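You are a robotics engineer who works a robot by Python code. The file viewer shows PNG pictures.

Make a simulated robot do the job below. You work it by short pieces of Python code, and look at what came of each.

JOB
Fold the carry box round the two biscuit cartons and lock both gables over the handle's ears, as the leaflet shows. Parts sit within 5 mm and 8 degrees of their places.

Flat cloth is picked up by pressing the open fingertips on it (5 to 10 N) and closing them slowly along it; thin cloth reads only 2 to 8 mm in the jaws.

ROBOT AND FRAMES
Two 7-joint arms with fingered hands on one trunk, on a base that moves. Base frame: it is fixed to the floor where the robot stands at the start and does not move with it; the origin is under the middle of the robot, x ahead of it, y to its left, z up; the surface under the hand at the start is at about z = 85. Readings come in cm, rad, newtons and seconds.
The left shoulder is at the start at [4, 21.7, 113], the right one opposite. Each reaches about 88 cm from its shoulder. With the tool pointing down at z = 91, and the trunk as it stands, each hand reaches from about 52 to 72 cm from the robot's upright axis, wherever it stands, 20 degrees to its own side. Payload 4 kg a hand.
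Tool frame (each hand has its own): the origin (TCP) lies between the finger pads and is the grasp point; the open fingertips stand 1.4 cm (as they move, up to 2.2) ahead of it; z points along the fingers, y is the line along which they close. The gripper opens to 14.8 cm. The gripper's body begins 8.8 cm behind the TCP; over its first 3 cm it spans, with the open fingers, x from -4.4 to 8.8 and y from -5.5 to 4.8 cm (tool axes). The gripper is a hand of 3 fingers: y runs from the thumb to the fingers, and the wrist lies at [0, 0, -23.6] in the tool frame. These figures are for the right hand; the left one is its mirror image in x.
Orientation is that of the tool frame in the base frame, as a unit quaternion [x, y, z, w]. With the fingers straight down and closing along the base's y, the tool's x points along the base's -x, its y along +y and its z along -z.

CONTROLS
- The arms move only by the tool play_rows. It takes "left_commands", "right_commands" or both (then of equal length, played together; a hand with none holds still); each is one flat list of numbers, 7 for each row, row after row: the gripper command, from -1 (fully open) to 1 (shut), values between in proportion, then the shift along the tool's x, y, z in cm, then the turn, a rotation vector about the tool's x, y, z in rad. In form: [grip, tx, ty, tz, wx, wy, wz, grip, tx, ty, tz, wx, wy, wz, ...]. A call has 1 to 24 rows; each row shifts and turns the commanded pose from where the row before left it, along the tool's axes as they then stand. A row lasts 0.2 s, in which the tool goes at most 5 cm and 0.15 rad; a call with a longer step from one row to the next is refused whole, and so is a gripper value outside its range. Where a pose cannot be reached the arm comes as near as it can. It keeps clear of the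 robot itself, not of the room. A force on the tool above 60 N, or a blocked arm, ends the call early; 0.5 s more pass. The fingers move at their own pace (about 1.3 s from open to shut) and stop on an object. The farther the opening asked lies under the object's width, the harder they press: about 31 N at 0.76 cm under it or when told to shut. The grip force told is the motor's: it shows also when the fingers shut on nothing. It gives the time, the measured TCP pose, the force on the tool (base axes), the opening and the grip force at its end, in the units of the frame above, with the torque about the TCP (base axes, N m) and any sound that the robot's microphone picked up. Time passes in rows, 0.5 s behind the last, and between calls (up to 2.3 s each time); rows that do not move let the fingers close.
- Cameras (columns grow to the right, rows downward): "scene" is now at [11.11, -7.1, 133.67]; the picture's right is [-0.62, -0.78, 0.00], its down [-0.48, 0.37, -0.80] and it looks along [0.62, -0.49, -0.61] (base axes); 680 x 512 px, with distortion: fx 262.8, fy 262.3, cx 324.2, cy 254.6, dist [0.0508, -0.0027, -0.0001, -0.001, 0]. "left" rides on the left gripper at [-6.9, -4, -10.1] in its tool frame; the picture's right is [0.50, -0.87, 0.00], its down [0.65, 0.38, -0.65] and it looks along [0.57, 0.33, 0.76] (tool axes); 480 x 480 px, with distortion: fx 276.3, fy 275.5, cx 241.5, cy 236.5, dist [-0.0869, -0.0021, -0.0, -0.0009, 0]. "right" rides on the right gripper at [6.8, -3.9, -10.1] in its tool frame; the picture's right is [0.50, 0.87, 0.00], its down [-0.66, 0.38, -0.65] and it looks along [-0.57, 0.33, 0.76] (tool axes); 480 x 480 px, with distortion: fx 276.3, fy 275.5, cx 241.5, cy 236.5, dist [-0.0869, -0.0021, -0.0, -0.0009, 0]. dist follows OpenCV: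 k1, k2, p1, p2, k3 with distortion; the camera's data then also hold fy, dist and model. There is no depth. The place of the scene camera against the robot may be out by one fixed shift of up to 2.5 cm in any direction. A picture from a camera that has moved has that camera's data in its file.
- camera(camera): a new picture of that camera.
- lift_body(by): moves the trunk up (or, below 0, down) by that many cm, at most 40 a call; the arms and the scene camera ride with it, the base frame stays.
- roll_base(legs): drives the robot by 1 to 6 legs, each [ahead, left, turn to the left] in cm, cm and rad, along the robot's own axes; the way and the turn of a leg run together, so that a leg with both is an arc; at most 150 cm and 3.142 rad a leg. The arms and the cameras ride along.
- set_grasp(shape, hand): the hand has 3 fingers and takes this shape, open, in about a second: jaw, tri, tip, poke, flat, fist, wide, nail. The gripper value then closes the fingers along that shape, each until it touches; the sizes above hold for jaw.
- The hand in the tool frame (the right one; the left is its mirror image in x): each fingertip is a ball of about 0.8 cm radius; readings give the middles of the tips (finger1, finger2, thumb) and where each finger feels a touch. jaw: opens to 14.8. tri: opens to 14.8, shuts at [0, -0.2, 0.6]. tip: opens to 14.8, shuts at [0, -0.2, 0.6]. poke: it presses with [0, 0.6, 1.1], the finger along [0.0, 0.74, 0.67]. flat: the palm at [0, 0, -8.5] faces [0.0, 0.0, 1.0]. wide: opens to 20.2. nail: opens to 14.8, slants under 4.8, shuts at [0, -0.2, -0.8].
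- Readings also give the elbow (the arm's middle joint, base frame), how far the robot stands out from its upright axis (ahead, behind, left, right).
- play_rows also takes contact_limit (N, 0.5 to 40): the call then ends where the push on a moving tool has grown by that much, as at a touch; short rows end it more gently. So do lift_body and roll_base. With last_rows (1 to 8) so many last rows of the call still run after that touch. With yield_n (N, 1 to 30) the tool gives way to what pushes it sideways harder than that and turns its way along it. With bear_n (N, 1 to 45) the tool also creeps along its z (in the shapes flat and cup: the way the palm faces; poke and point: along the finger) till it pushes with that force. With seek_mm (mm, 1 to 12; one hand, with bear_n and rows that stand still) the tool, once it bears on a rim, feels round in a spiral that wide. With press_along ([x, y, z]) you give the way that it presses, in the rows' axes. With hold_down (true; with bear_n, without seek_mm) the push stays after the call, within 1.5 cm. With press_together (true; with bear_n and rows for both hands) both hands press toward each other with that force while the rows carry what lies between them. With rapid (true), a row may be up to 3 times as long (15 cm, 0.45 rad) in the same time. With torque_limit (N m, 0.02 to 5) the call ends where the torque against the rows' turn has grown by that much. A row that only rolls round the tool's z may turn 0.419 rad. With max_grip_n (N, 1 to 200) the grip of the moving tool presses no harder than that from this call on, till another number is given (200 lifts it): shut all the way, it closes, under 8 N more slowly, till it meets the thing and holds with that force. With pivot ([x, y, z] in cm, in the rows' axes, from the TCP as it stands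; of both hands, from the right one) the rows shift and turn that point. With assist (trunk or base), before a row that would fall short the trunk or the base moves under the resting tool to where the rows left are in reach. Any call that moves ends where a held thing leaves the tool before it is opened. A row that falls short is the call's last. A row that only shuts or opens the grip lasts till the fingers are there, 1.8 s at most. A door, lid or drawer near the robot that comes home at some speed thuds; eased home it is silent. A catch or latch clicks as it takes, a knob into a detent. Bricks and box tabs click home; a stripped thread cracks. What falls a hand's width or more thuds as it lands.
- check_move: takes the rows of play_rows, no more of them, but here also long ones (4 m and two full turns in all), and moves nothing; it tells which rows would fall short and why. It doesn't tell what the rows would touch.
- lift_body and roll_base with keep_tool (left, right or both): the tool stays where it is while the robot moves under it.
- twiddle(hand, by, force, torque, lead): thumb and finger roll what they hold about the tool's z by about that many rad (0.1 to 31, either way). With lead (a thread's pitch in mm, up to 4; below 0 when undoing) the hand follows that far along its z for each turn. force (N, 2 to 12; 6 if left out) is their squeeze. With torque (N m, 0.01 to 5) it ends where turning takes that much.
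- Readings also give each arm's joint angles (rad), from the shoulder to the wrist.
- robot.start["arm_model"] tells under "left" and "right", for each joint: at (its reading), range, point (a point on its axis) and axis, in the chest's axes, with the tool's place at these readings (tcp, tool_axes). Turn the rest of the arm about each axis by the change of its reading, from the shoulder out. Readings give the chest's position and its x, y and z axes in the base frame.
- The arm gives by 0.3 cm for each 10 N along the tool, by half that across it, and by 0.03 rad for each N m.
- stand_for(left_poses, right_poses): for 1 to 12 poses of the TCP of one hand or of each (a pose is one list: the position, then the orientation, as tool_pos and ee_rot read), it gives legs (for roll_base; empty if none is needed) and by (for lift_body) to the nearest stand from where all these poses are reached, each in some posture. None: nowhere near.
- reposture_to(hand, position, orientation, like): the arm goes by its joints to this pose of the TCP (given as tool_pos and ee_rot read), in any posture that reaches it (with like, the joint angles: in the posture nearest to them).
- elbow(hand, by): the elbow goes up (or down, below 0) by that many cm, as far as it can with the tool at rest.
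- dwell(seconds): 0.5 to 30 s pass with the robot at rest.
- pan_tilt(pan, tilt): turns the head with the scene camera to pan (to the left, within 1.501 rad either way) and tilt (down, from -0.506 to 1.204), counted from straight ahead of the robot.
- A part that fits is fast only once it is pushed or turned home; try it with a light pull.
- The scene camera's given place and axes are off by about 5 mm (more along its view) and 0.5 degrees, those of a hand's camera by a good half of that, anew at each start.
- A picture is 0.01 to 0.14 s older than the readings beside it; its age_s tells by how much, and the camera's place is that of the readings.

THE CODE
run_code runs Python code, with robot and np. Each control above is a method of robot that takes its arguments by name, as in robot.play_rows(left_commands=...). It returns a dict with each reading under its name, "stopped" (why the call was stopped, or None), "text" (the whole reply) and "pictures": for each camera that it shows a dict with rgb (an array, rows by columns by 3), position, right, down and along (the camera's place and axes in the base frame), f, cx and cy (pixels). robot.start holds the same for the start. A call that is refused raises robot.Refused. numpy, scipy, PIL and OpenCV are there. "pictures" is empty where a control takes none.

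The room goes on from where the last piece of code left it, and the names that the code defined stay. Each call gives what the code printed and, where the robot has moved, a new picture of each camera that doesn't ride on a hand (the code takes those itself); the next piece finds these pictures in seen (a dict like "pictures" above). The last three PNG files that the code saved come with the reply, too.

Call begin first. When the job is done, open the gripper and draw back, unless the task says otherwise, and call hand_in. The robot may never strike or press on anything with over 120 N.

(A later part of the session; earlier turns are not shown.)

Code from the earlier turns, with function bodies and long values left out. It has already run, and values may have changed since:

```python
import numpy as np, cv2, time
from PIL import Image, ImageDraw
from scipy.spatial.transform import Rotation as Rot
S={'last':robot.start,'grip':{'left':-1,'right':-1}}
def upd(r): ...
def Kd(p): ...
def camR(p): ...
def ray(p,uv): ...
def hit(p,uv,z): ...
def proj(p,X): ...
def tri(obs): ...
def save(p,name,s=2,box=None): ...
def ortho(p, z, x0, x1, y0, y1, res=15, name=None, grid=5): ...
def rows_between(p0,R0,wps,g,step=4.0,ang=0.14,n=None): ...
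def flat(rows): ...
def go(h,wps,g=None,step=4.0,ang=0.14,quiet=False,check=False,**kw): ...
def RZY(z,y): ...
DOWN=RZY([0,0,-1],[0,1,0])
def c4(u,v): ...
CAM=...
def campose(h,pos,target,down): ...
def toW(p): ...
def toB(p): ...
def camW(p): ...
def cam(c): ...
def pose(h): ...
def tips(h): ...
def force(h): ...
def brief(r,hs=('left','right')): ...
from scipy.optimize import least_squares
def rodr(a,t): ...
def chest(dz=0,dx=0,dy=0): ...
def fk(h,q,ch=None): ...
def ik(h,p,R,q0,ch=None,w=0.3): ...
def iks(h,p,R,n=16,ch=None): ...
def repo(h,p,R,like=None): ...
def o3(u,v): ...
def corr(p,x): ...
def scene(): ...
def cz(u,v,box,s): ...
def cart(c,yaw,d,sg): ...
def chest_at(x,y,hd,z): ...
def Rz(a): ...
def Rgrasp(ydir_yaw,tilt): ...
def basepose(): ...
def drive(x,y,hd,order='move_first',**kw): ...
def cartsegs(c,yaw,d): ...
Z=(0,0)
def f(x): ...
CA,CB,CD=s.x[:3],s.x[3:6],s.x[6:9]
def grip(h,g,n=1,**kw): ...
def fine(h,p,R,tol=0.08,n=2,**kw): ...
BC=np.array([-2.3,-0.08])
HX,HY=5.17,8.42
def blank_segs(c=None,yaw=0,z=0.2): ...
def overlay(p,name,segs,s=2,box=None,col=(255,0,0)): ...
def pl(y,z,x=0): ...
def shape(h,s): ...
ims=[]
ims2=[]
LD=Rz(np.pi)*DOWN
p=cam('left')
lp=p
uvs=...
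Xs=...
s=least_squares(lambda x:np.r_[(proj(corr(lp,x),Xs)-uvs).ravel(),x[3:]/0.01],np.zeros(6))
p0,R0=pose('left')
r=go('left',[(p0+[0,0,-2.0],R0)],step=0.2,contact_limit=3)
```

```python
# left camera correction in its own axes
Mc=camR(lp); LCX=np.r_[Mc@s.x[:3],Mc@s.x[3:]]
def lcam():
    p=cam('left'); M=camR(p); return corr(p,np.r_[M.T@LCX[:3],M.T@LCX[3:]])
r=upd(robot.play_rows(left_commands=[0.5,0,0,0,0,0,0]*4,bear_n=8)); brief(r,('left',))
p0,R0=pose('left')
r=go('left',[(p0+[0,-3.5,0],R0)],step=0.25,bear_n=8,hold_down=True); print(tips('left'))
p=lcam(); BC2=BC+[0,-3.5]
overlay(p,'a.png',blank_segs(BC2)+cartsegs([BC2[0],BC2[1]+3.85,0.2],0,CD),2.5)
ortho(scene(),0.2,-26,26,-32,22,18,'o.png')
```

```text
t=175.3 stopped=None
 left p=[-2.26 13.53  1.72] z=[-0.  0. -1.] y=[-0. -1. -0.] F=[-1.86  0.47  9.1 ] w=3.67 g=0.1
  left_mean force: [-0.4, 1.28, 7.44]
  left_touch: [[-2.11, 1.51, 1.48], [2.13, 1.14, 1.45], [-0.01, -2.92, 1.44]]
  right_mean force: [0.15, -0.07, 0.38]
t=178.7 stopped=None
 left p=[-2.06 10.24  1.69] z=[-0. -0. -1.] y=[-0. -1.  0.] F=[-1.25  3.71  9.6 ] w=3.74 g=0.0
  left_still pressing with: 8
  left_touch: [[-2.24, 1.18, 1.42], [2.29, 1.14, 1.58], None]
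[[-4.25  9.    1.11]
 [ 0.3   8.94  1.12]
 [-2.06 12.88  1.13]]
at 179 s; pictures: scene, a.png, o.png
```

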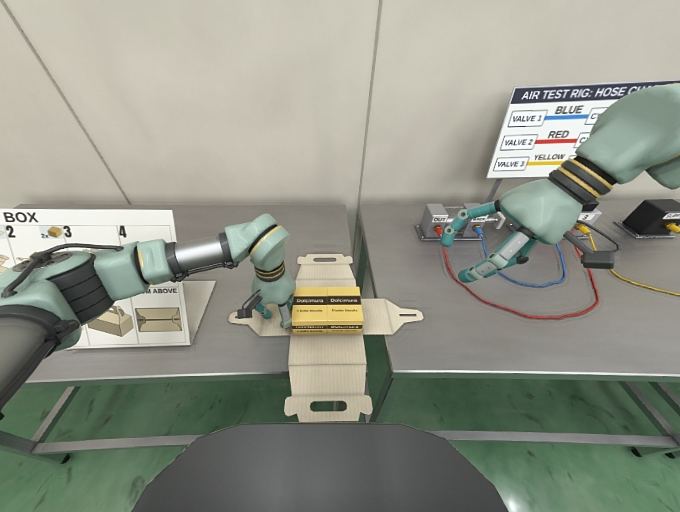

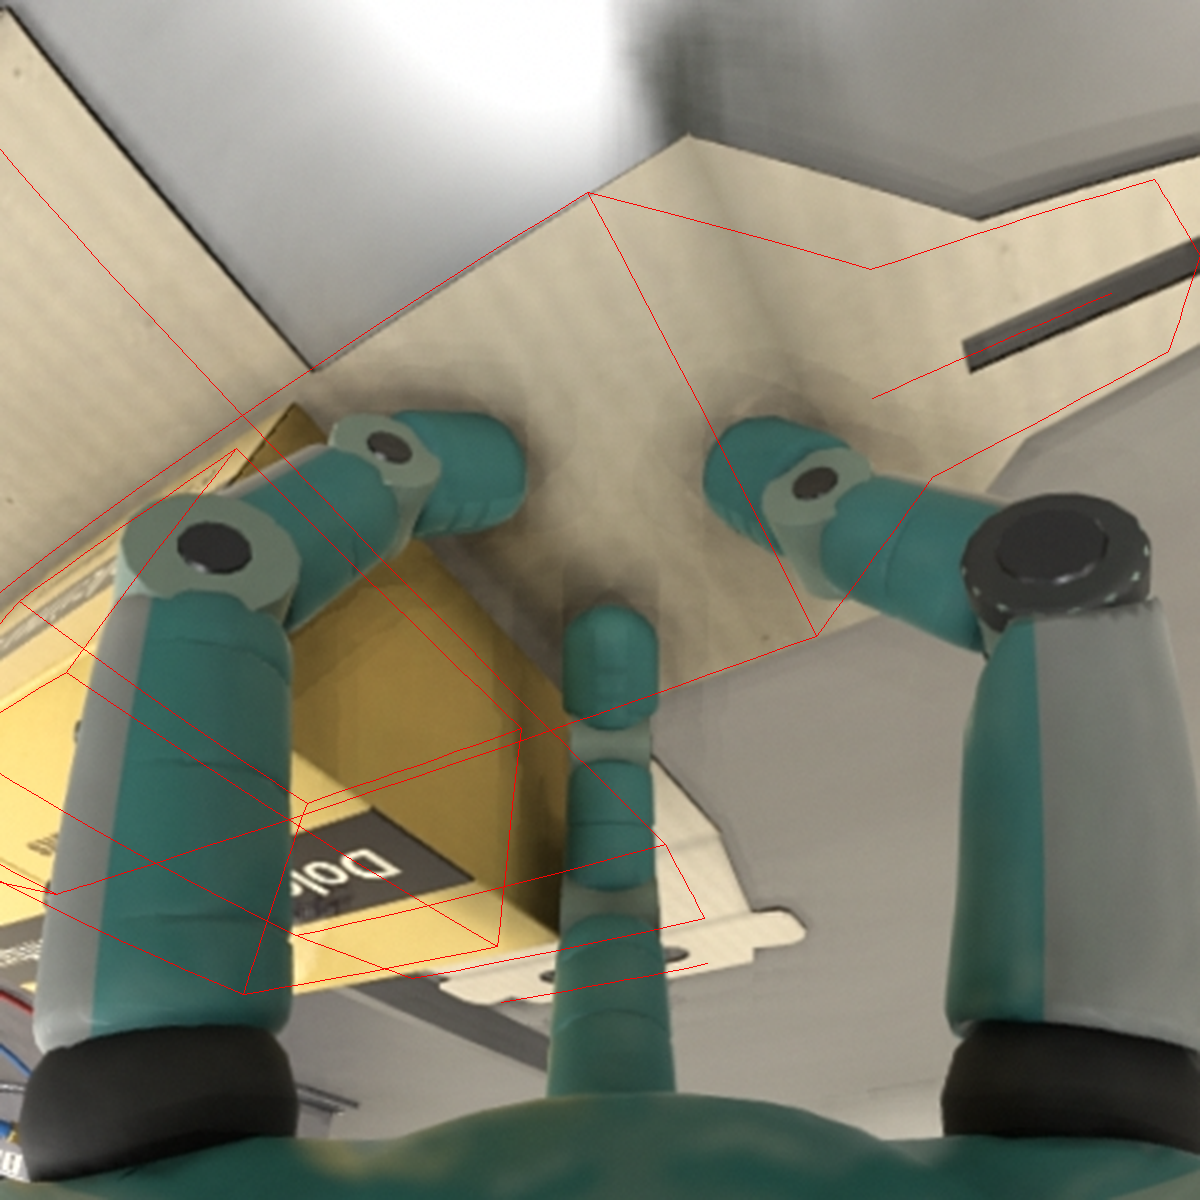

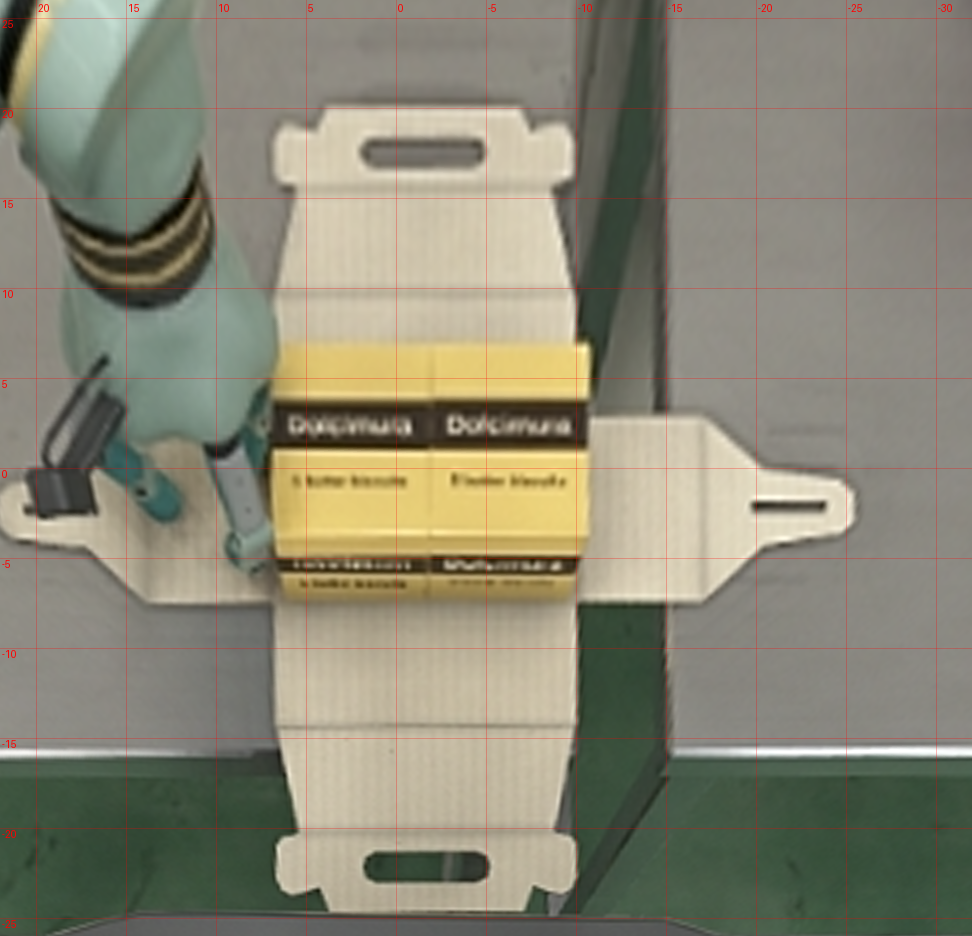

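```python
p0,R0=pose('left')
go('left',[(p0+[0,0,1.2],R0),([-2.25,12.9,2.6],LD)],step=1.5,quiet=True)
r=go('left',[([-2.25,12.9,1.0],LD)],step=0.2,contact_limit=3,quiet=True)
r=upd(robot.play_rows(left_commands=[0.5,0,0,0,0,0,0]*4,bear_n=12)); brief(r,('left',))
pa=lcam()
p0,R0=pose('left')
r=go('left',[(p0+[0,-1.2,0],R0)],step=0.3,bear_n=12,hold_down=True)
pb=lcam()
Image.fromarray(np.hstack([np.array(ortho(q,0.2,-16,2,2,22,36,grid=1)) for q in(pa,pb)])).save('a.png')
```

```text
t=183.6 stopped=None
 left p=[-2.43 12.65  1.58] z=[ 0.    0.01 -1.  ] y=[ 0.   -1.   -0.01] F=[ 0.56 -1.94 10.6 ] w=3.60 g=0.1
  left_mean force: [-0.11, 0.49, 8.59]
  left_touch: [[-1.63, 1.24, 1.29], [1.62, 1.28, 1.23], [-0.17, -2.37, 1.29]]
  right_mean force: [-0.12, 0.19, 0.01]
t=185.0 stopped=None
 left p=[-2.29 11.87  1.86] z=[ 0.    0.01 -1.  ] y=[ 0.   -1.   -0.01] F=[-0.36  4.89 13.2 ] w=3.89 g=0.0
  left_still pressing with: 12
  left_touch: [[-2.17, 1.68, 1.6], [2.24, 1.68, 1.6], [-0.08, -3.61, 1.59]]
at 185 s; pictures: scene, a.png
```

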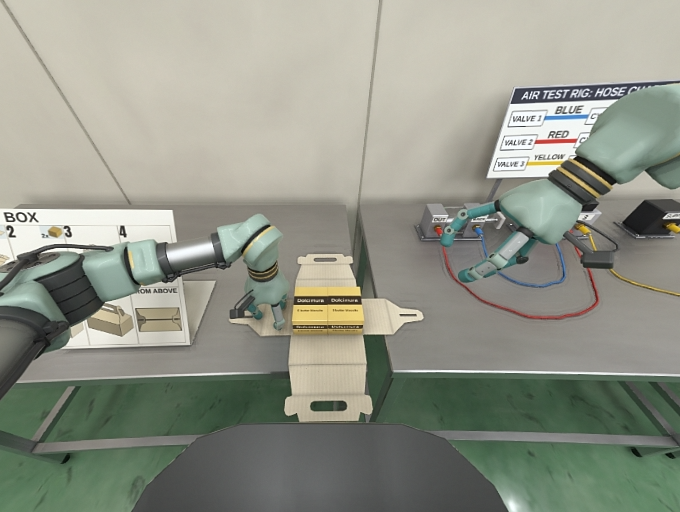

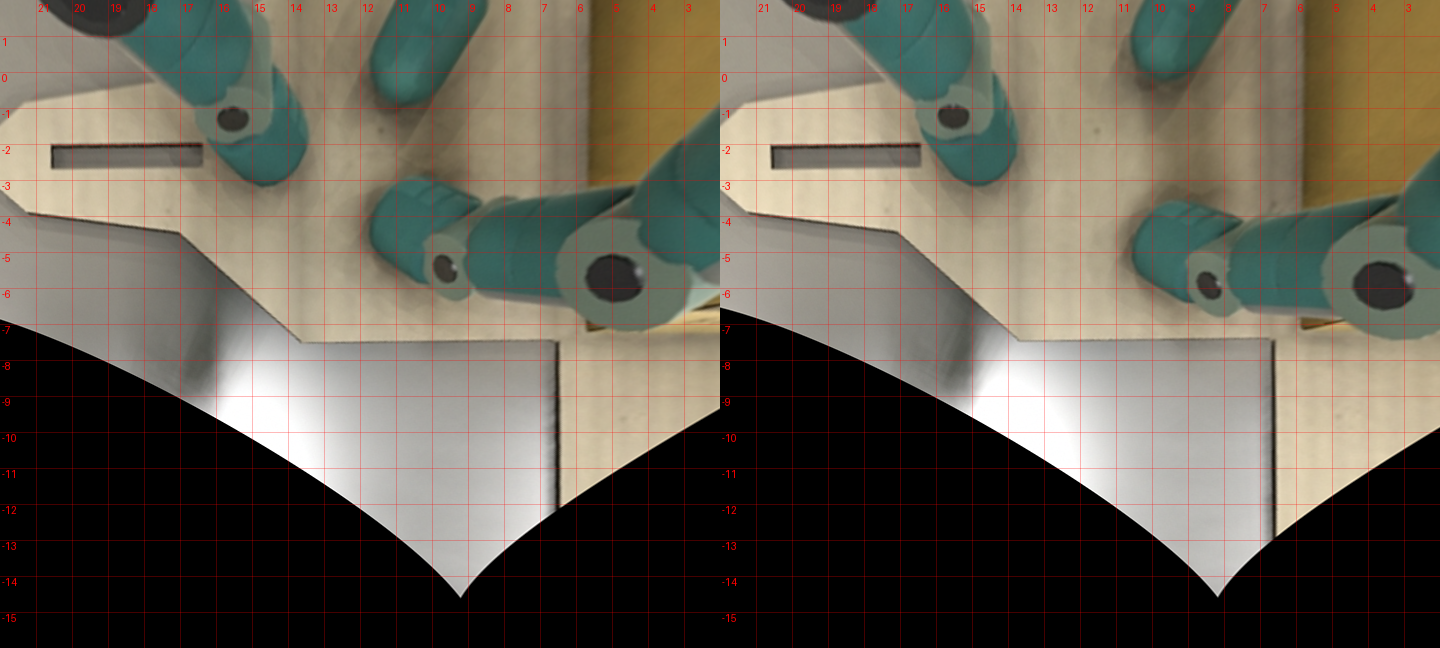

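```python
out=[]
for i in range(3):
    p0,R0=pose('left')
    r=upd(robot.play_rows(left_commands=[0.5,0,0.25,0,0,0,0]*2+[0.5,0,0,0,0,0,0]*3,bear_n=7,hold_down=True)); brief(r,('left',))
    out.append(lcam())
Image.fromarray(np.hstack([np.array(ortho(q,0.2,-12,2,2,20,30,grid=1)) for q in out])).save('a.png')
```

```text
t=186.2 stopped=None
 left p=[-2.3  11.38  1.77] z=[ 0.    0.01 -1.  ] y=[ 0.   -1.   -0.01] F=[0.04 2.33 6.9 ] w=3.74 g=0.0
  left_mean force: [1.44, 2.07, 6.58]
  left_still pressing with: 7
  left_touch: [[-2.22, 1.28, 1.42], [2.09, 1.33, 1.53], None]
  right_mean force: [0.05, -0.21, -0.06]
t=187.7 stopped=None
 left p=[-2.32 10.9   1.68] z=[ 0.    0.01 -1.  ] y=[ 0.   -1.   -0.01] F=[-0.24  3.19  6.3 ] w=3.79 g=0.1
  left_mean force: [0.95, 2.79, 6.76]
  left_still pressing with: 7
  left_touch: [[-2.13, 1.3, 1.51], [2.05, 1.35, 1.46], None]
  right_mean force: [0.09, 0.01, 0.1]
t=189.1 stopped=None
 left p=[-2.28 10.32  1.74] z=[ 0.    0.01 -1.  ] y=[ 0.   -1.   -0.01] F=[0.67 3.6  7.8 ] w=3.75 g=0.1
  left_mean force: [1.71, 3.11, 8.29]
  left_still pressing with: 7
  left_touch: [[-2.21, 1.32, 1.48], [2.15, 1.48, 1.51], None]
  right_mean force: [-0.12, 0.06, -0.11]
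at 189 s; pictures: scene, a.png
```

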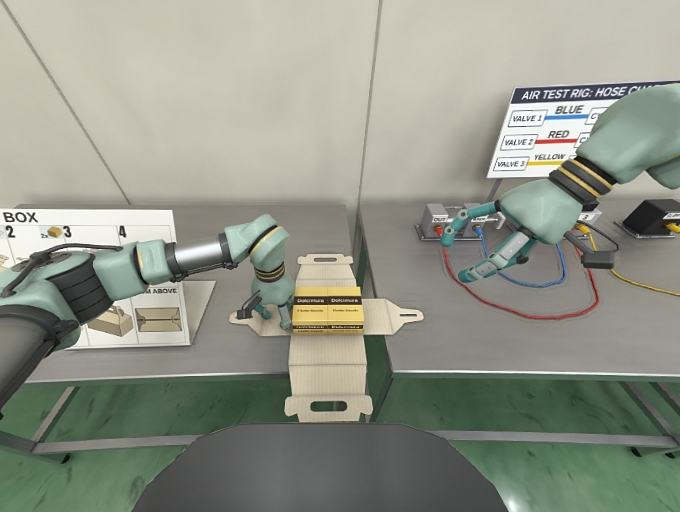

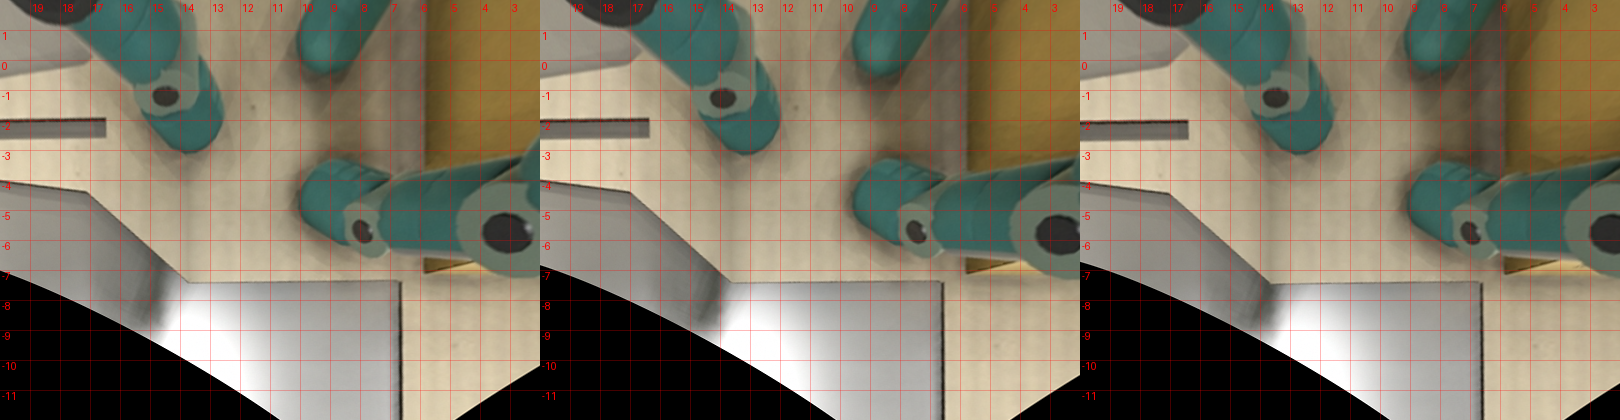

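```python
p0,R0=pose('left')
go('left',[(p0+[0,1.5,2],R0),(p0+[0,5,4],R0)],step=1.5,quiet=True)
grip('left',-1)
BC=np.array([-2.25,-1.8])
LT=RZY([0,0.1,-1],[0,-1,0])   # thumb side raised
def at(h,R,loc,w): return np.array(w,float)-R.apply(loc)
ft=np.array(S['last']['left_fingertips']); mid=(ft[0]+ft[1])/2
go('left',[(at('left',LT,mid,[BC[0],BC[1]+HY+2.5,2.5]),LT)],step=1.5); fine('left',at('left',LT,mid,[BC[0],BC[1]+HY+2.5,1.6]),LT); print(tips('left'))
p=lcam(); overlay(p,'a.png',blank_segs(),2.5)
```

```text
t=193.1 stopped=None
 left p=[-2.2  13.15  3.33] z=[ 0.   0.1 -1. ] y=[ 0.  -1.  -0.1] F=[ 0.33 -0.73  0.  ] w=14.77 g=0.0
[[-9.33  9.1   1.65]
 [ 4.83  9.    1.51]
 [-2.27 21.29  2.8 ]]
at 194 s; pictures: scene, a.png
```

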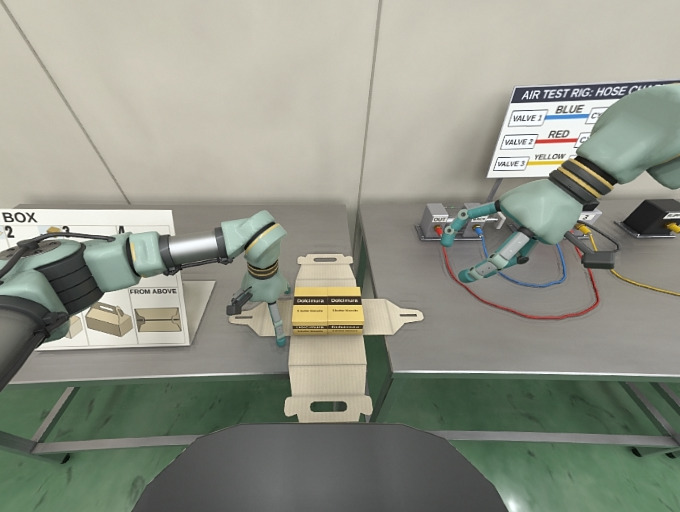

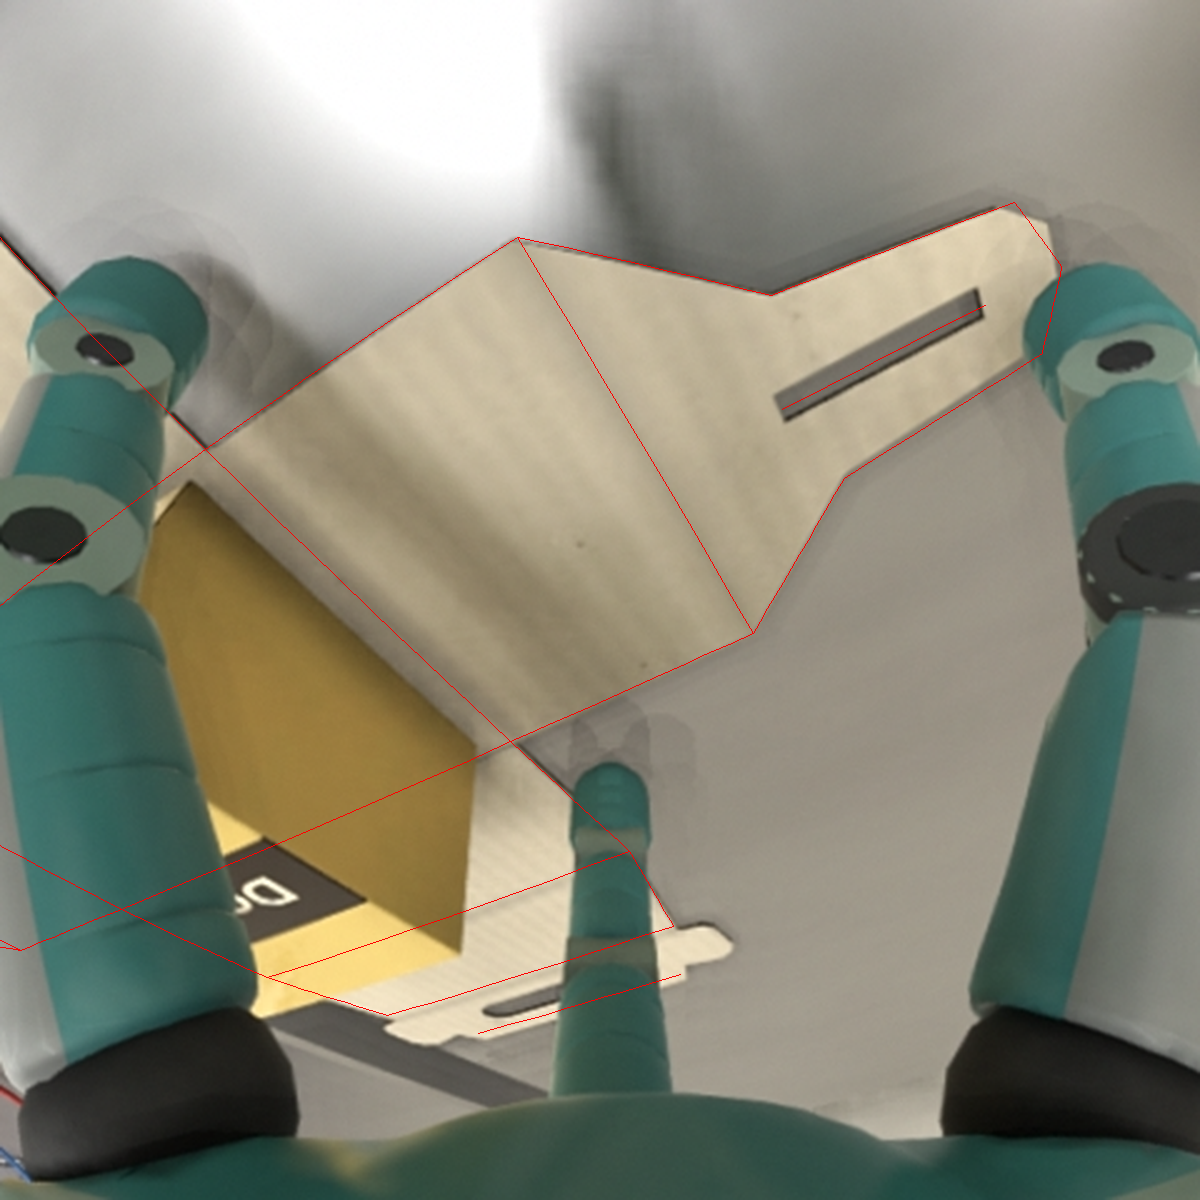

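```python
def gol(h,d,**kw):
    p0,R0=pose(h); return go(h,[(p0+np.array(d,float),R0)],**kw)
gol('left',[0,-1.0,0],quiet=True)
r=gol('left',[0,0,-1.5],step=0.15,contact_limit=2); print(tips('left'))
r=gol('left',[0,-1.5,0],step=0.25,contact_limit=6); print(tips('left'))
p=lcam(); overlay(p,'a.png',blank_segs(),2.5)
```

```text
t=196.6 stopped=stopped in row 8 (left hand): the force on the tool changed by as much as was asked; the commanded pose now lies on the row's line, as far along as the tool got
 left p=[-2.39 12.05  1.72] z=[-0.   0.1 -1. ] y=[-0.  -1.  -0.1] F=[-0.22  0.23  1.1 ] w=14.78 g=0.0
  left_touch: [None, [7.1, 4.21, 1.26], None]
  stopped in row 8 (left hand): the force on the tool changed by as much as was asked; the commanded pose now lies on the row's line, as far along as the tool got
[[-9.45  8.06  0.83]
 [ 4.71  7.97  0.71]
 [-2.39 20.26  1.97]]
t=198.3 stopped=None
 left p=[-2.43 10.55  1.64] z=[-0.   0.1 -1. ] y=[ 0.  -1.  -0.1] F=[-0.64  2.13  1.2 ] w=14.76 g=0.0
  left_touch: [[-7.43, 4.44, 1.23], [7.14, 4.44, 1.16], None]
[[-9.48  6.56  0.73]
 [ 4.68  6.49  0.63]
 [-2.45 18.77  1.91]]
at 198 s; pictures: scene, a.png
```

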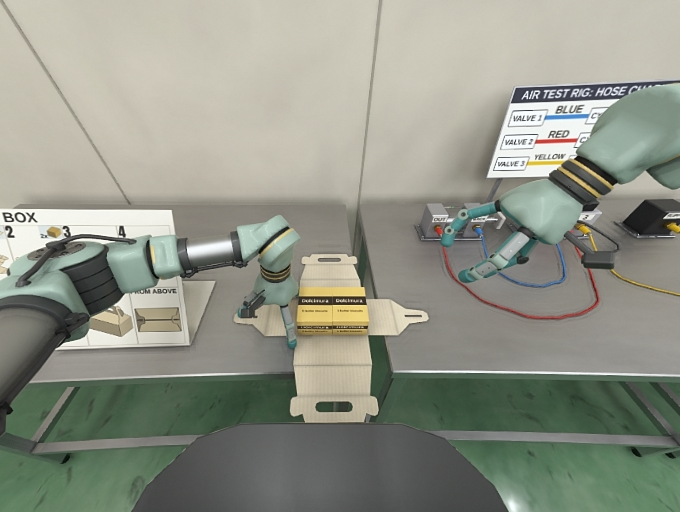

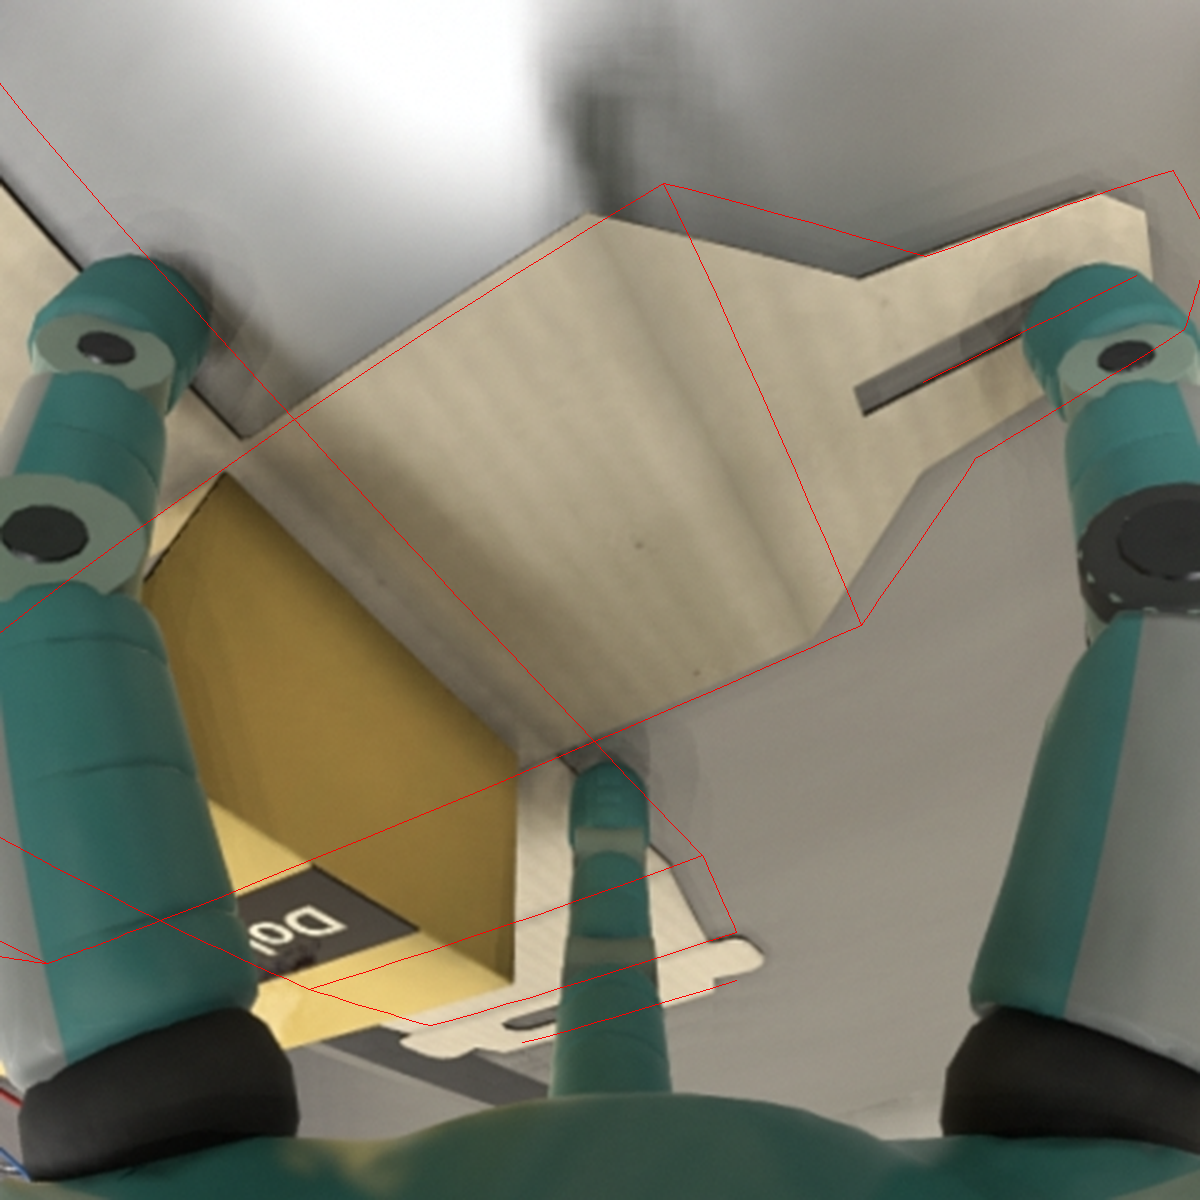

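```python
r=gol('left',[0,-0.9,0],step=0.25,contact_limit=6); print(tips('left'))
gol('left',[0,1,0.3],quiet=True); gol('left',[0,3,8],quiet=True)
go('right',[([2,-17,14],RZY([0,0.2,-1],[0,1,0]))],g=-1)
p=cam('right'); ortho(p,0.2,-20,24,-30,6,30,'o.png',grid=2)
p=lcam(); ortho(p,0.2,-20,24,-10,26,30,'o2.png',grid=2)
```

```text
t=199.6 stopped=None
 left p=[-2.44  9.73  1.68] z=[-0.01  0.1  -1.  ] y=[-0.  -1.  -0.1] F=[-0.98  0.21  0.  ] w=14.80 g=0.1
  left_touch: [[-7.49, 4.89, 1.06], [7.23, 4.31, 1.38], None]
[[-9.5   5.75  0.79]
 [ 4.65  5.66  0.62]
 [-2.44 17.94  1.94]]
t=203.0 stopped=None
 right p=[  1.93 -17.06  14.07] z=[-0.    0.19 -0.98] y=[0.   0.98 0.19] F=[-0.26  0.32  0.3 ] w=14.59 g=0.0
at 203 s; pictures: scene, o.png, o2.png
```

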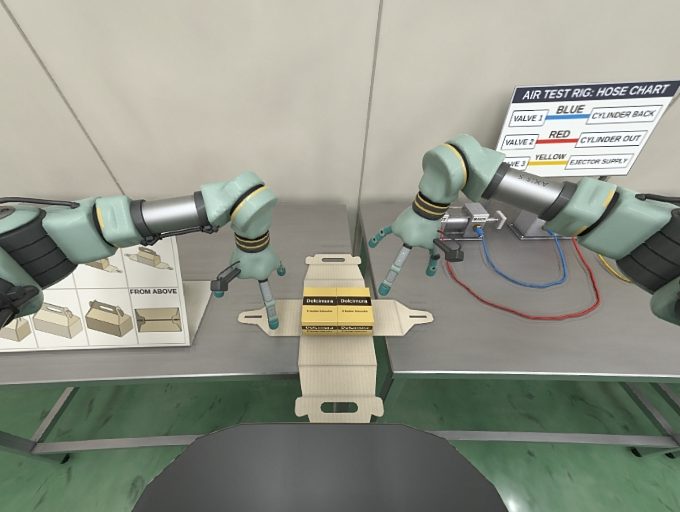

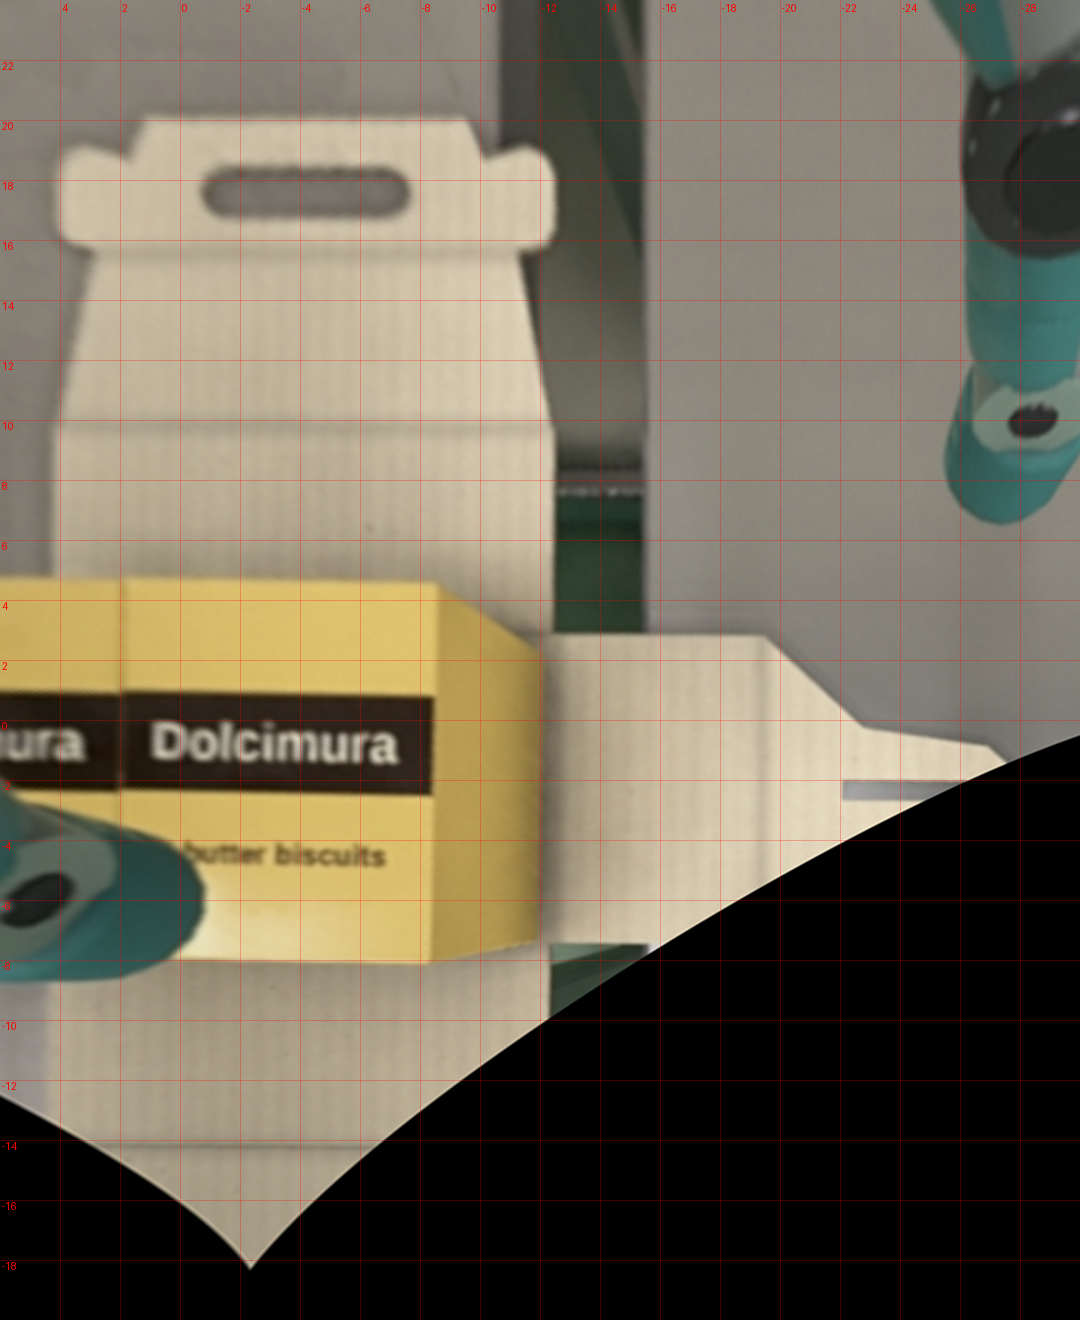

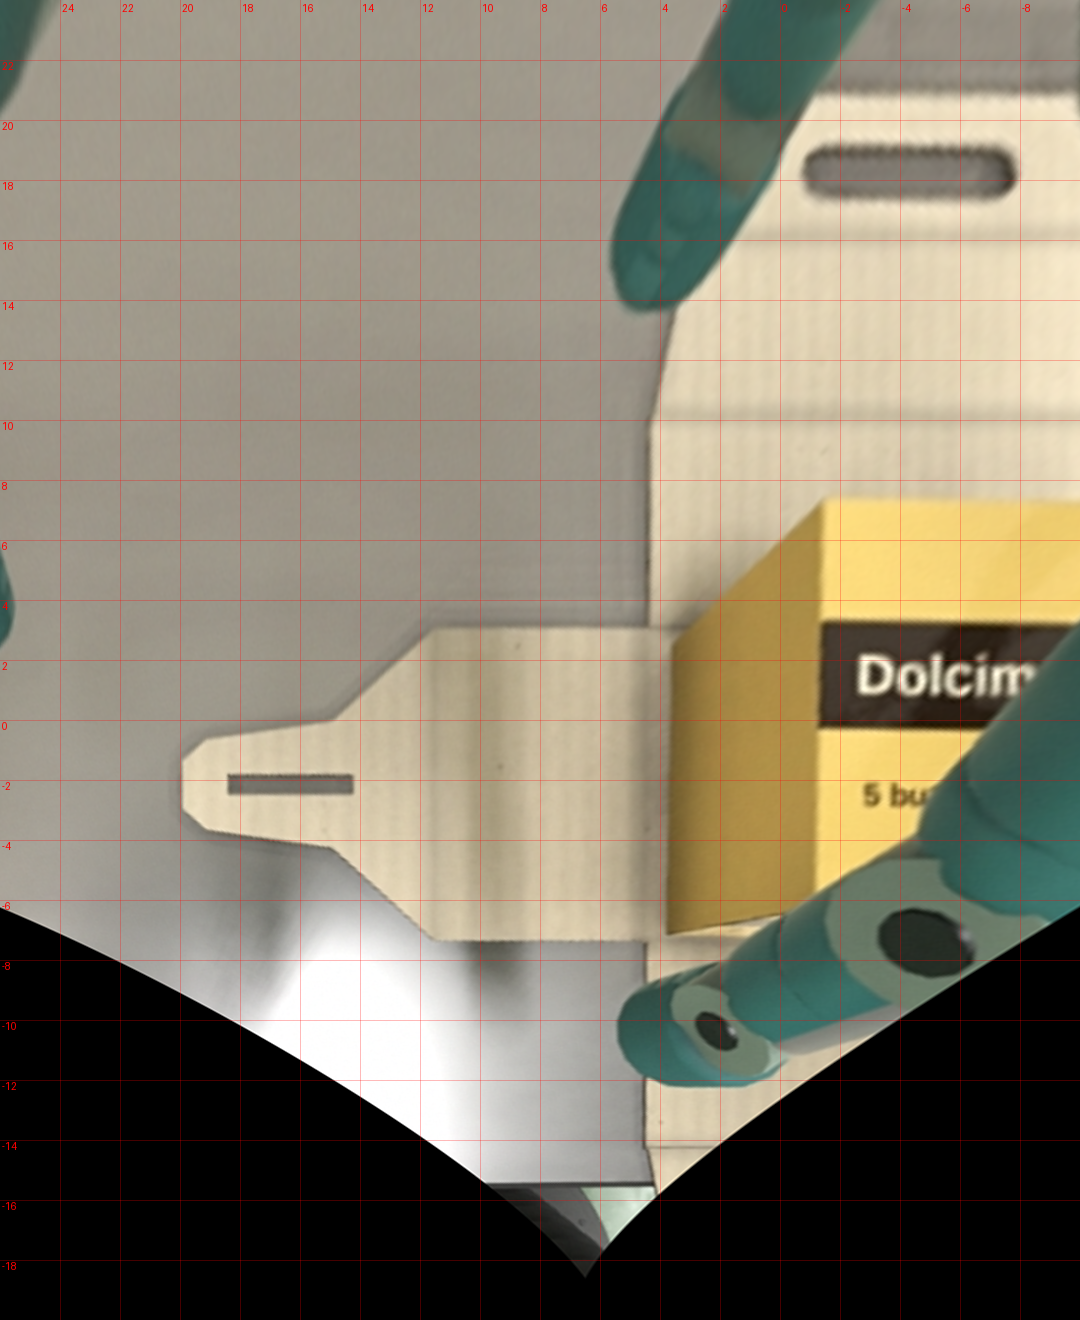

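```python
BC=np.array([-2.25,-4.0])
pc=dict(p); pc['position']=CAM['right'][0]; pc['right'],pc['down'],pc['along']=CAM['right'][1]
def thumbpt(uv,x):
    v=ray(pc,[uv])[0]; t=(x-pc['position'][0])/v[0]; return (pc['position']+t*v)[1:]
for nm,L in[('open',[(98,285,.75),(68,417,.95),(145,790,0),(112,268,0)]),('r5.1',[(226,340,.75),(66,416,.95),(258,326,0)])]:
    print(nm,[thumbpt(cz(u,v,Z,2),x) for u,v,x in L])
for nm,L in[('g.5',[(1405-1260,586-420,.75),(1333-1260,605-420,.95),(1425-1260,582-420,0)]),('shut',[(1020-840,600-420,.75),(952-840,615-420,.95)]),('nail.3',[(945-840,151,.75),(872-840,184,.95),(985-840,167,0)]),('nail.7',[(1399-1260,164,.75),(1322-1260,185,.95),(1435-1260,183,0)]),('poke',[(192,183,.75),(144,209,.95)])]:
    print(nm,[thumbpt(cz(u,v,Z,420/480),x) for u,v,x in L])
```

```text
open [array([-7.84, -1.44]), array([-6.56, -4.65]), array([-3.96, -8.24]), array([-8.44,  0.37])]
r5.1 [array([-5.62, -1.4 ]), array([-6.58, -4.65]), array([-5.49,  0.64])]
g.5 [array([-3.68, -1.19]), array([-5.52, -4.09]), array([-2.78,  1.03])]
shut [array([-2.04, -1.06]), array([-4.33, -3.85])]
nail.3 [array([-5.36, -1.38]), array([-6.47, -4.68]), array([-3.63, -0.16])]
nail.7 [array([-3.94, -1.23]), array([-5.78, -4.27]), array([-2.03, -0.36])]
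poke [array([-1.44, -0.87]), array([-3.19, -3.9 ])]
at 203 s; pictures: none, as the robot has not moved
```

```python
FT=np.array([[8.2,6.56,-4.65,7.8,-1.4],[5.1,6.56,-4.65,5.6,-1.4],[2.65,5.5,-4.1,3.7,-1.2],[0.8,4.3,-3.85,2.05,-1.06]])[::-1]
def r_of_g(g): return 0.8+7.4*(1-g)/2
def handpts(h,g):
    r=r_of_g(g); a=[np.interp(r,FT[:,0],FT[:,i]) for i in range(1,5)]
    ch=np.array([[3.6,-9.2,1.15],[a[0],a[1],1.1],[a[2],a[3],0.85],[r,0.6,0.8]])
    out=[];nm=[]
    for n_,d in(('f1',(0.866,0.5)),('f2',(-0.866,0.5)),('th',(0,-1))):
        for i in range(3):
            for t in np.linspace(0,1,6)[1:]:
                c=ch[i]*(1-t)+ch[i+1]*t; out.append([d[0]*c[0],d[1]*c[0],c[1],c[2]]); nm.append(n_+str(i))
    sx=1 if h=='right' else -1
    for zz,rr in((-12.5,4.2),(-15,4.5),(-18,3.5),(-23.6,5.5)): out.append([0,0,zz,rr]); nm.append('body')
    for d in((0.866,0.5),(-0.866,0.5),(0,-1)): out.append([3.4*d[0],3.4*d[1],-11,2.0]); nm.append('palm')
    out.append([sx*7.6,-4.4,-11.2,2.0]); nm.append('cam')
    return np.array(out),nm
def boxd(P,c,hs):
    q=np.abs(P-c)-hs; return np.linalg.norm(np.maximum(q,0),axis=1)+np.minimum(q.max(1),0)
def flap_chain(side,a):
    # side +1 far, -1 near; a: absolute angles of wall, roof, handle from flat (deg). gives (x,z) of the creases
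    P=[np.array([HX,0.12])]
    for L,t in zip((6.88,5.95,4.47),np.radians(a)): P.append(P[-1]+L*np.array([np.cos(t),np.sin(t)]))
    return np.array([[BC[0]+side*p[0],p[1]] for p in P])
def flap_pts(side,a):
    C=flap_chain(side,a); out=[]
    for i,(w0,w1) in enumerate(((HY,HY),(HY,7.2),(HY,HY))):
        for t in np.linspace(0,1,15):
            c=C[i]*(1-t)+C[i+1]*t; w=w0*(1-t)+w1*t
            if i==2 and t>0.8: w=5.8
            out+=[[c[0],BC[1]+y,c[1]] for y in np.linspace(-w,w,35)]
    return np.array(out)
def end_chain(side,a):
    P=[np.array([8.55,0.12])]
    for L,t in zip((7.0,8.4),np.radians(a)): P.append(P[-1]+L*np.array([np.cos(t),np.sin(t)]))
    return np.array([[BC[1]+side*p[0],p[1]] for p in P])
def end_pts(side,a):
    C=end_chain(side,a); out=[]
    for i in range(2):
        for t in np.linspace(0,1,17):
            c=C[i]*(1-t)+C[i+1]*t; w=HX if i==0 else np.interp(t*8.4,[0,3.3,7.7,8.4],[HX,2.15,1.55,0.8])
            out+=[[BC[0]+x,c[0],c[1]] for x in np.linspace(-w,w,21)]
    return np.array(out)
from scipy.spatial import cKDTree
def clear(h,p,R,g,clouds={}):
    H,nm=handpts(h,g); P=p+R.apply(H[:,:3]); res={}
    for k,c,hs in(('T1',[17.3,50-10.2,-2],[33,50,2]),('T2',[17.3,-65.2,-2],[33,50,2]),('cart',[BC[0],BC[1],3],[4.8,7.95,2.8])):
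        res[k]=boxd(P,np.array(c),np.array(hs))-H[:,3]
    for k,c in clouds.items(): res[k]=cKDTree(c).query(P)[0]-H[:,3]-0.08
    s=''
    for k,d in res.items():
        grp={}
        for n_,v in zip(nm,d):
            if v<grp.get(n_[:2],(2.0,))[0]: grp[n_[:2]]=(v,n_)
        if grp: s+=' | '+k+' '+' '.join('%s %.1f'%(n_,v) for v,n_ in grp.values())
    return s
def Rhand(pitch,yaw,roll):
    # tool z: azimuth yaw (deg, from +x), pitch below horizontal; roll about z from "y up"
    pt,yw=np.radians([pitch,yaw]); hz=np.array([np.cos(yw),np.sin(yw),0])
    z=hz*np.cos(pt)+np.array([0,0,-1.])*np.sin(pt); y=hz*np.sin(pt)+np.array([0,0,1.])*np.cos(pt)
    return RZY(z,y)*Rot.from_rotvec([0,0,np.radians(roll)])
def thumb(g): return np.array([0,-r_of_g(g),0.6])
def on_flap(side,a,seg,s_,off=0.9):
    C=flap_chain(side,a); t=np.radians(a[seg]); d=np.array([side*np.cos(t),np.sin(t)]); n_=np.array([side*np.sin(t),-np.cos(t)])
    return C[seg]+d*s_+n_*off
q=np.array(S['last']['right_joint angles'])
plan=[]
for th,y,pit,roll in((-5,-9.8,15,0),(0,-9.8,15,0),(15,-9.6,15,10),(30,-9.5,15,25),(45,-9.5,15,40),(60,-9.5,15,55),(75,-9.5,15,60),(88,-9.5,15,60)):
    xz=on_flap(-1,[th]*3,1,4.0); R=Rhand(pit,85,roll); P=at('right',R,thumb(-1),[xz[0],y,xz[1]]); plan.append((P,R))
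    q,e_=ik('right',P,R,q); print(th,P,q,round(e_,1),clear('right',P,R,-1,{'near':flap_pts(-1,[max(th,0)]*3)}))
```

```text
-5 [-18.05  -8.26   6.35] [ 0.16  0.85 -0.61  2.04 -1.44  0.93  1.63] 0.0  | T1 th2 1.7 | near th1 -0.2
0 [-18.17  -8.26   7.3 ] [ 0.16  0.87 -0.6   2.07 -1.44  0.93  1.66] 0.0  | T1 th2 1.8 | near th1 -0.8
15 [-16.61  -8.22  10.02] [ 0.24  0.88 -0.6   2.09 -1.45  0.94  1.92] 0.0  | near th1 -0.8
30 [-13.72  -8.46  12.11] [ 0.35  0.86 -0.62  2.04 -1.43  0.98  2.22] 0.0  | near th1 -0.6
45 [-10.41  -8.92  13.4 ] [ 0.45  0.84 -0.64  1.95 -1.41  1.04  2.46] 0.0  | near th1 -0.6
60 [-6.89 -9.45 13.79] [ 0.55  0.8  -0.67  1.82 -1.38  1.11  2.66] 0.0  | near th1 -0.5
75 [-3.99 -9.64 14.51] [ 0.63  0.77 -0.69  1.72 -1.37  1.16  2.71] 0.0  | near th1 -0.4
88 [-1.58 -9.64 15.08] [ 0.69  0.73 -0.71  1.62 -1.37  1.21  2.67] 0.0  | near th1 -0.2
at 203 s; pictures: none, as the robot has not moved
```

```python
go('left',[([-2.2,13.0,4],LD)],g=0.5,step=3,quiet=True); grip('left',0.5); fine('left',np.array([-2.2,12.2,2.4]),LD)
r=gol('left',[0,0,-1.5],step=0.2,contact_limit=2.5,quiet=True)
r=upd(robot.play_rows(left_commands=[0.5,0,0,0,0,0,0]*3,bear_n=5,hold_down=True)); brief(r,('left',))
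R0=Rhand(15,85,0); P0=at('right',R0,thumb(-1),[-18.7,-15,-2.6])
go('right',[([-12,-20,16],Rhand(45,85,0)),(P0+[-1,0,8],R0)],g=-1,step=3,ang=0.12)
print(S['last']['right_joint angles'])
fine('right',P0,R0,step=2); print(tips('right'))
p=cam('right'); overlay(p,'a.png',blank_segs(),2)
```

```text
t=209.2 stopped=None
 left p=[-2.14 12.11  1.63] z=[ 0.  0. -1.] y=[ 0.01 -1.    0.  ] F=[0.72 1.32 5.4 ] w=3.69 g=0.1
  left_mean force: [0.77, 0.33, 3.35]
  left_still pressing with: 5
  left_touch: [[-2.09, 1.39, 1.5], [2.09, 1.29, 1.49], [-0.33, -2.92, 1.51]]
  right_mean force: [0.21, -0.25, -0.05]
t=212.6 stopped=None
 right p=[-19.36 -13.21  13.53] z=[ 0.08  0.96 -0.26] y=[0.02 0.26 0.97] F=[ 0.94 -0.12 -0.7 ] w=14.59 g=0.0
  left_still pressing with: 5
  left_touch: [[-2.22, 1.34, 1.49], [2.24, 1.2, 1.5], None]
[0.325, 1.189, -0.77, 2.199, -1.04, 0.747, 1.562]
[[-25.54 -11.15   9.35]
 [-11.39 -12.52   9.32]
 [-18.83 -15.11  -2.6 ]]
at 215 s; pictures: scene, a.png
```

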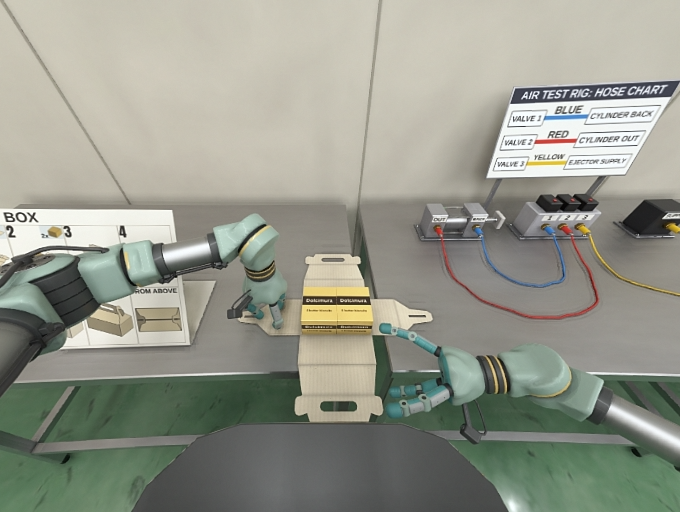

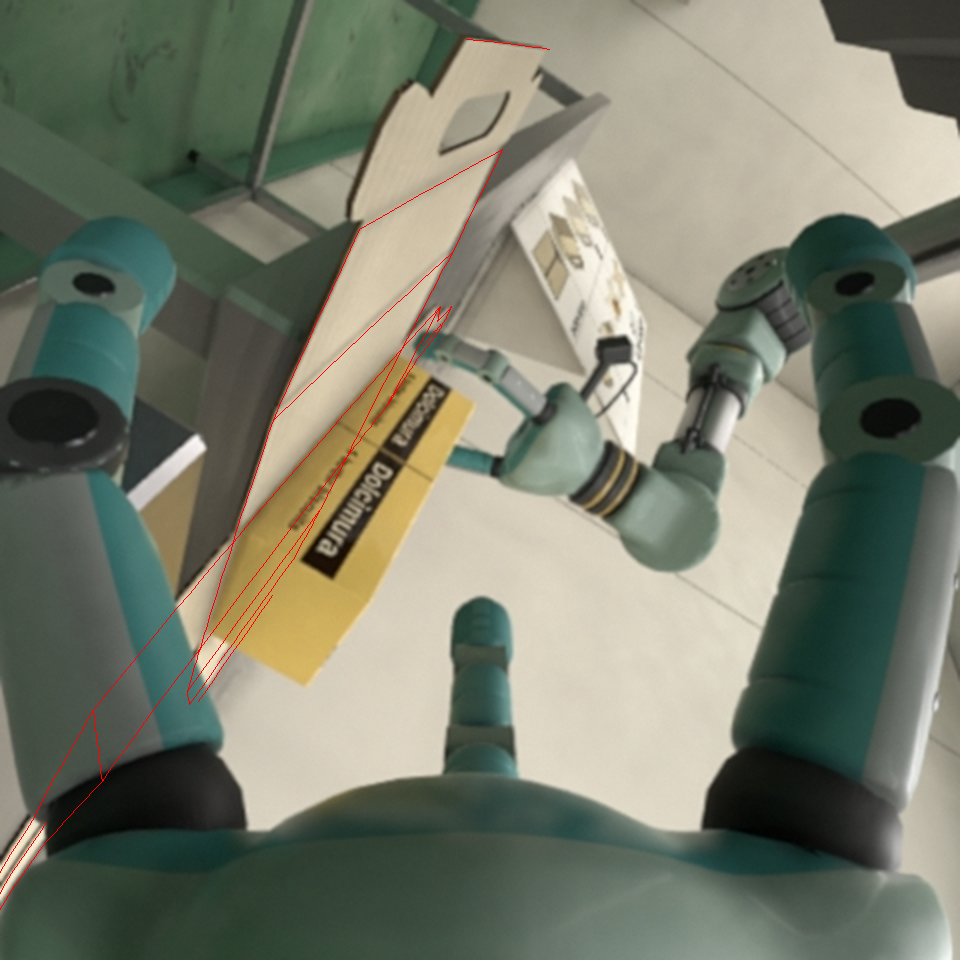

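```python
def flap_segs(side,a):
    C=flap_chain(side,a); W=[HY,HY,7.2,5.4]; out=[]
    for i in range(4): out.append((np.array([C[i][0],BC[1]-W[i],C[i][1]]),np.array([C[i][0],BC[1]+W[i],C[i][1]])))
    for i in range(3):
        for s_ in(0,1): out.append((out[i][s_],out[i+1][s_]))
    return out
go('right',[(P0+[0,5.2,0],R0)],step=1,contact_limit=4,quiet=True)
r=go('right',plan[0:5],step=1.0,ang=0.08,contact_limit=6)
pa=cam('right'); overlay(pa,'a.png',flap_segs(-1,[48]*3),2); sa=scene()
r=go('right',plan[3:0:-1],step=1.0,ang=0.08,contact_limit=6)
pb=cam('right'); overlay(pb,'b.png',flap_segs(-1,[25]*3),2)
```

```text
t=222.8 stopped=None
 right p=[-10.48  -9.06  13.25] z=[ 0.07  0.96 -0.26] y=[0.66 0.15 0.74] F=[-0.53 -1.01 -0.8 ] w=14.63 g=0.0
  left_still pressing with: 5
  left_touch: [None, [2.13, 1.21, 1.48], [-0.42, -2.77, 1.47]]
  right_touch: [None, None, [-0.16, -7.33, -0.9]]
t=227.5 stopped=None
 right p=[-18.2   -8.22   7.49] z=[ 0.09  0.96 -0.26] y=[0.03 0.26 0.97] F=[-0.41 -0.3  -0.1 ] w=14.77 g=0.1
  left_still pressing with: 5
  left_touch: [None, [2.19, 1.28, 1.56], [-0.31, -2.9, 1.52]]
at 228 s; pictures: scene, a.png, b.png
```

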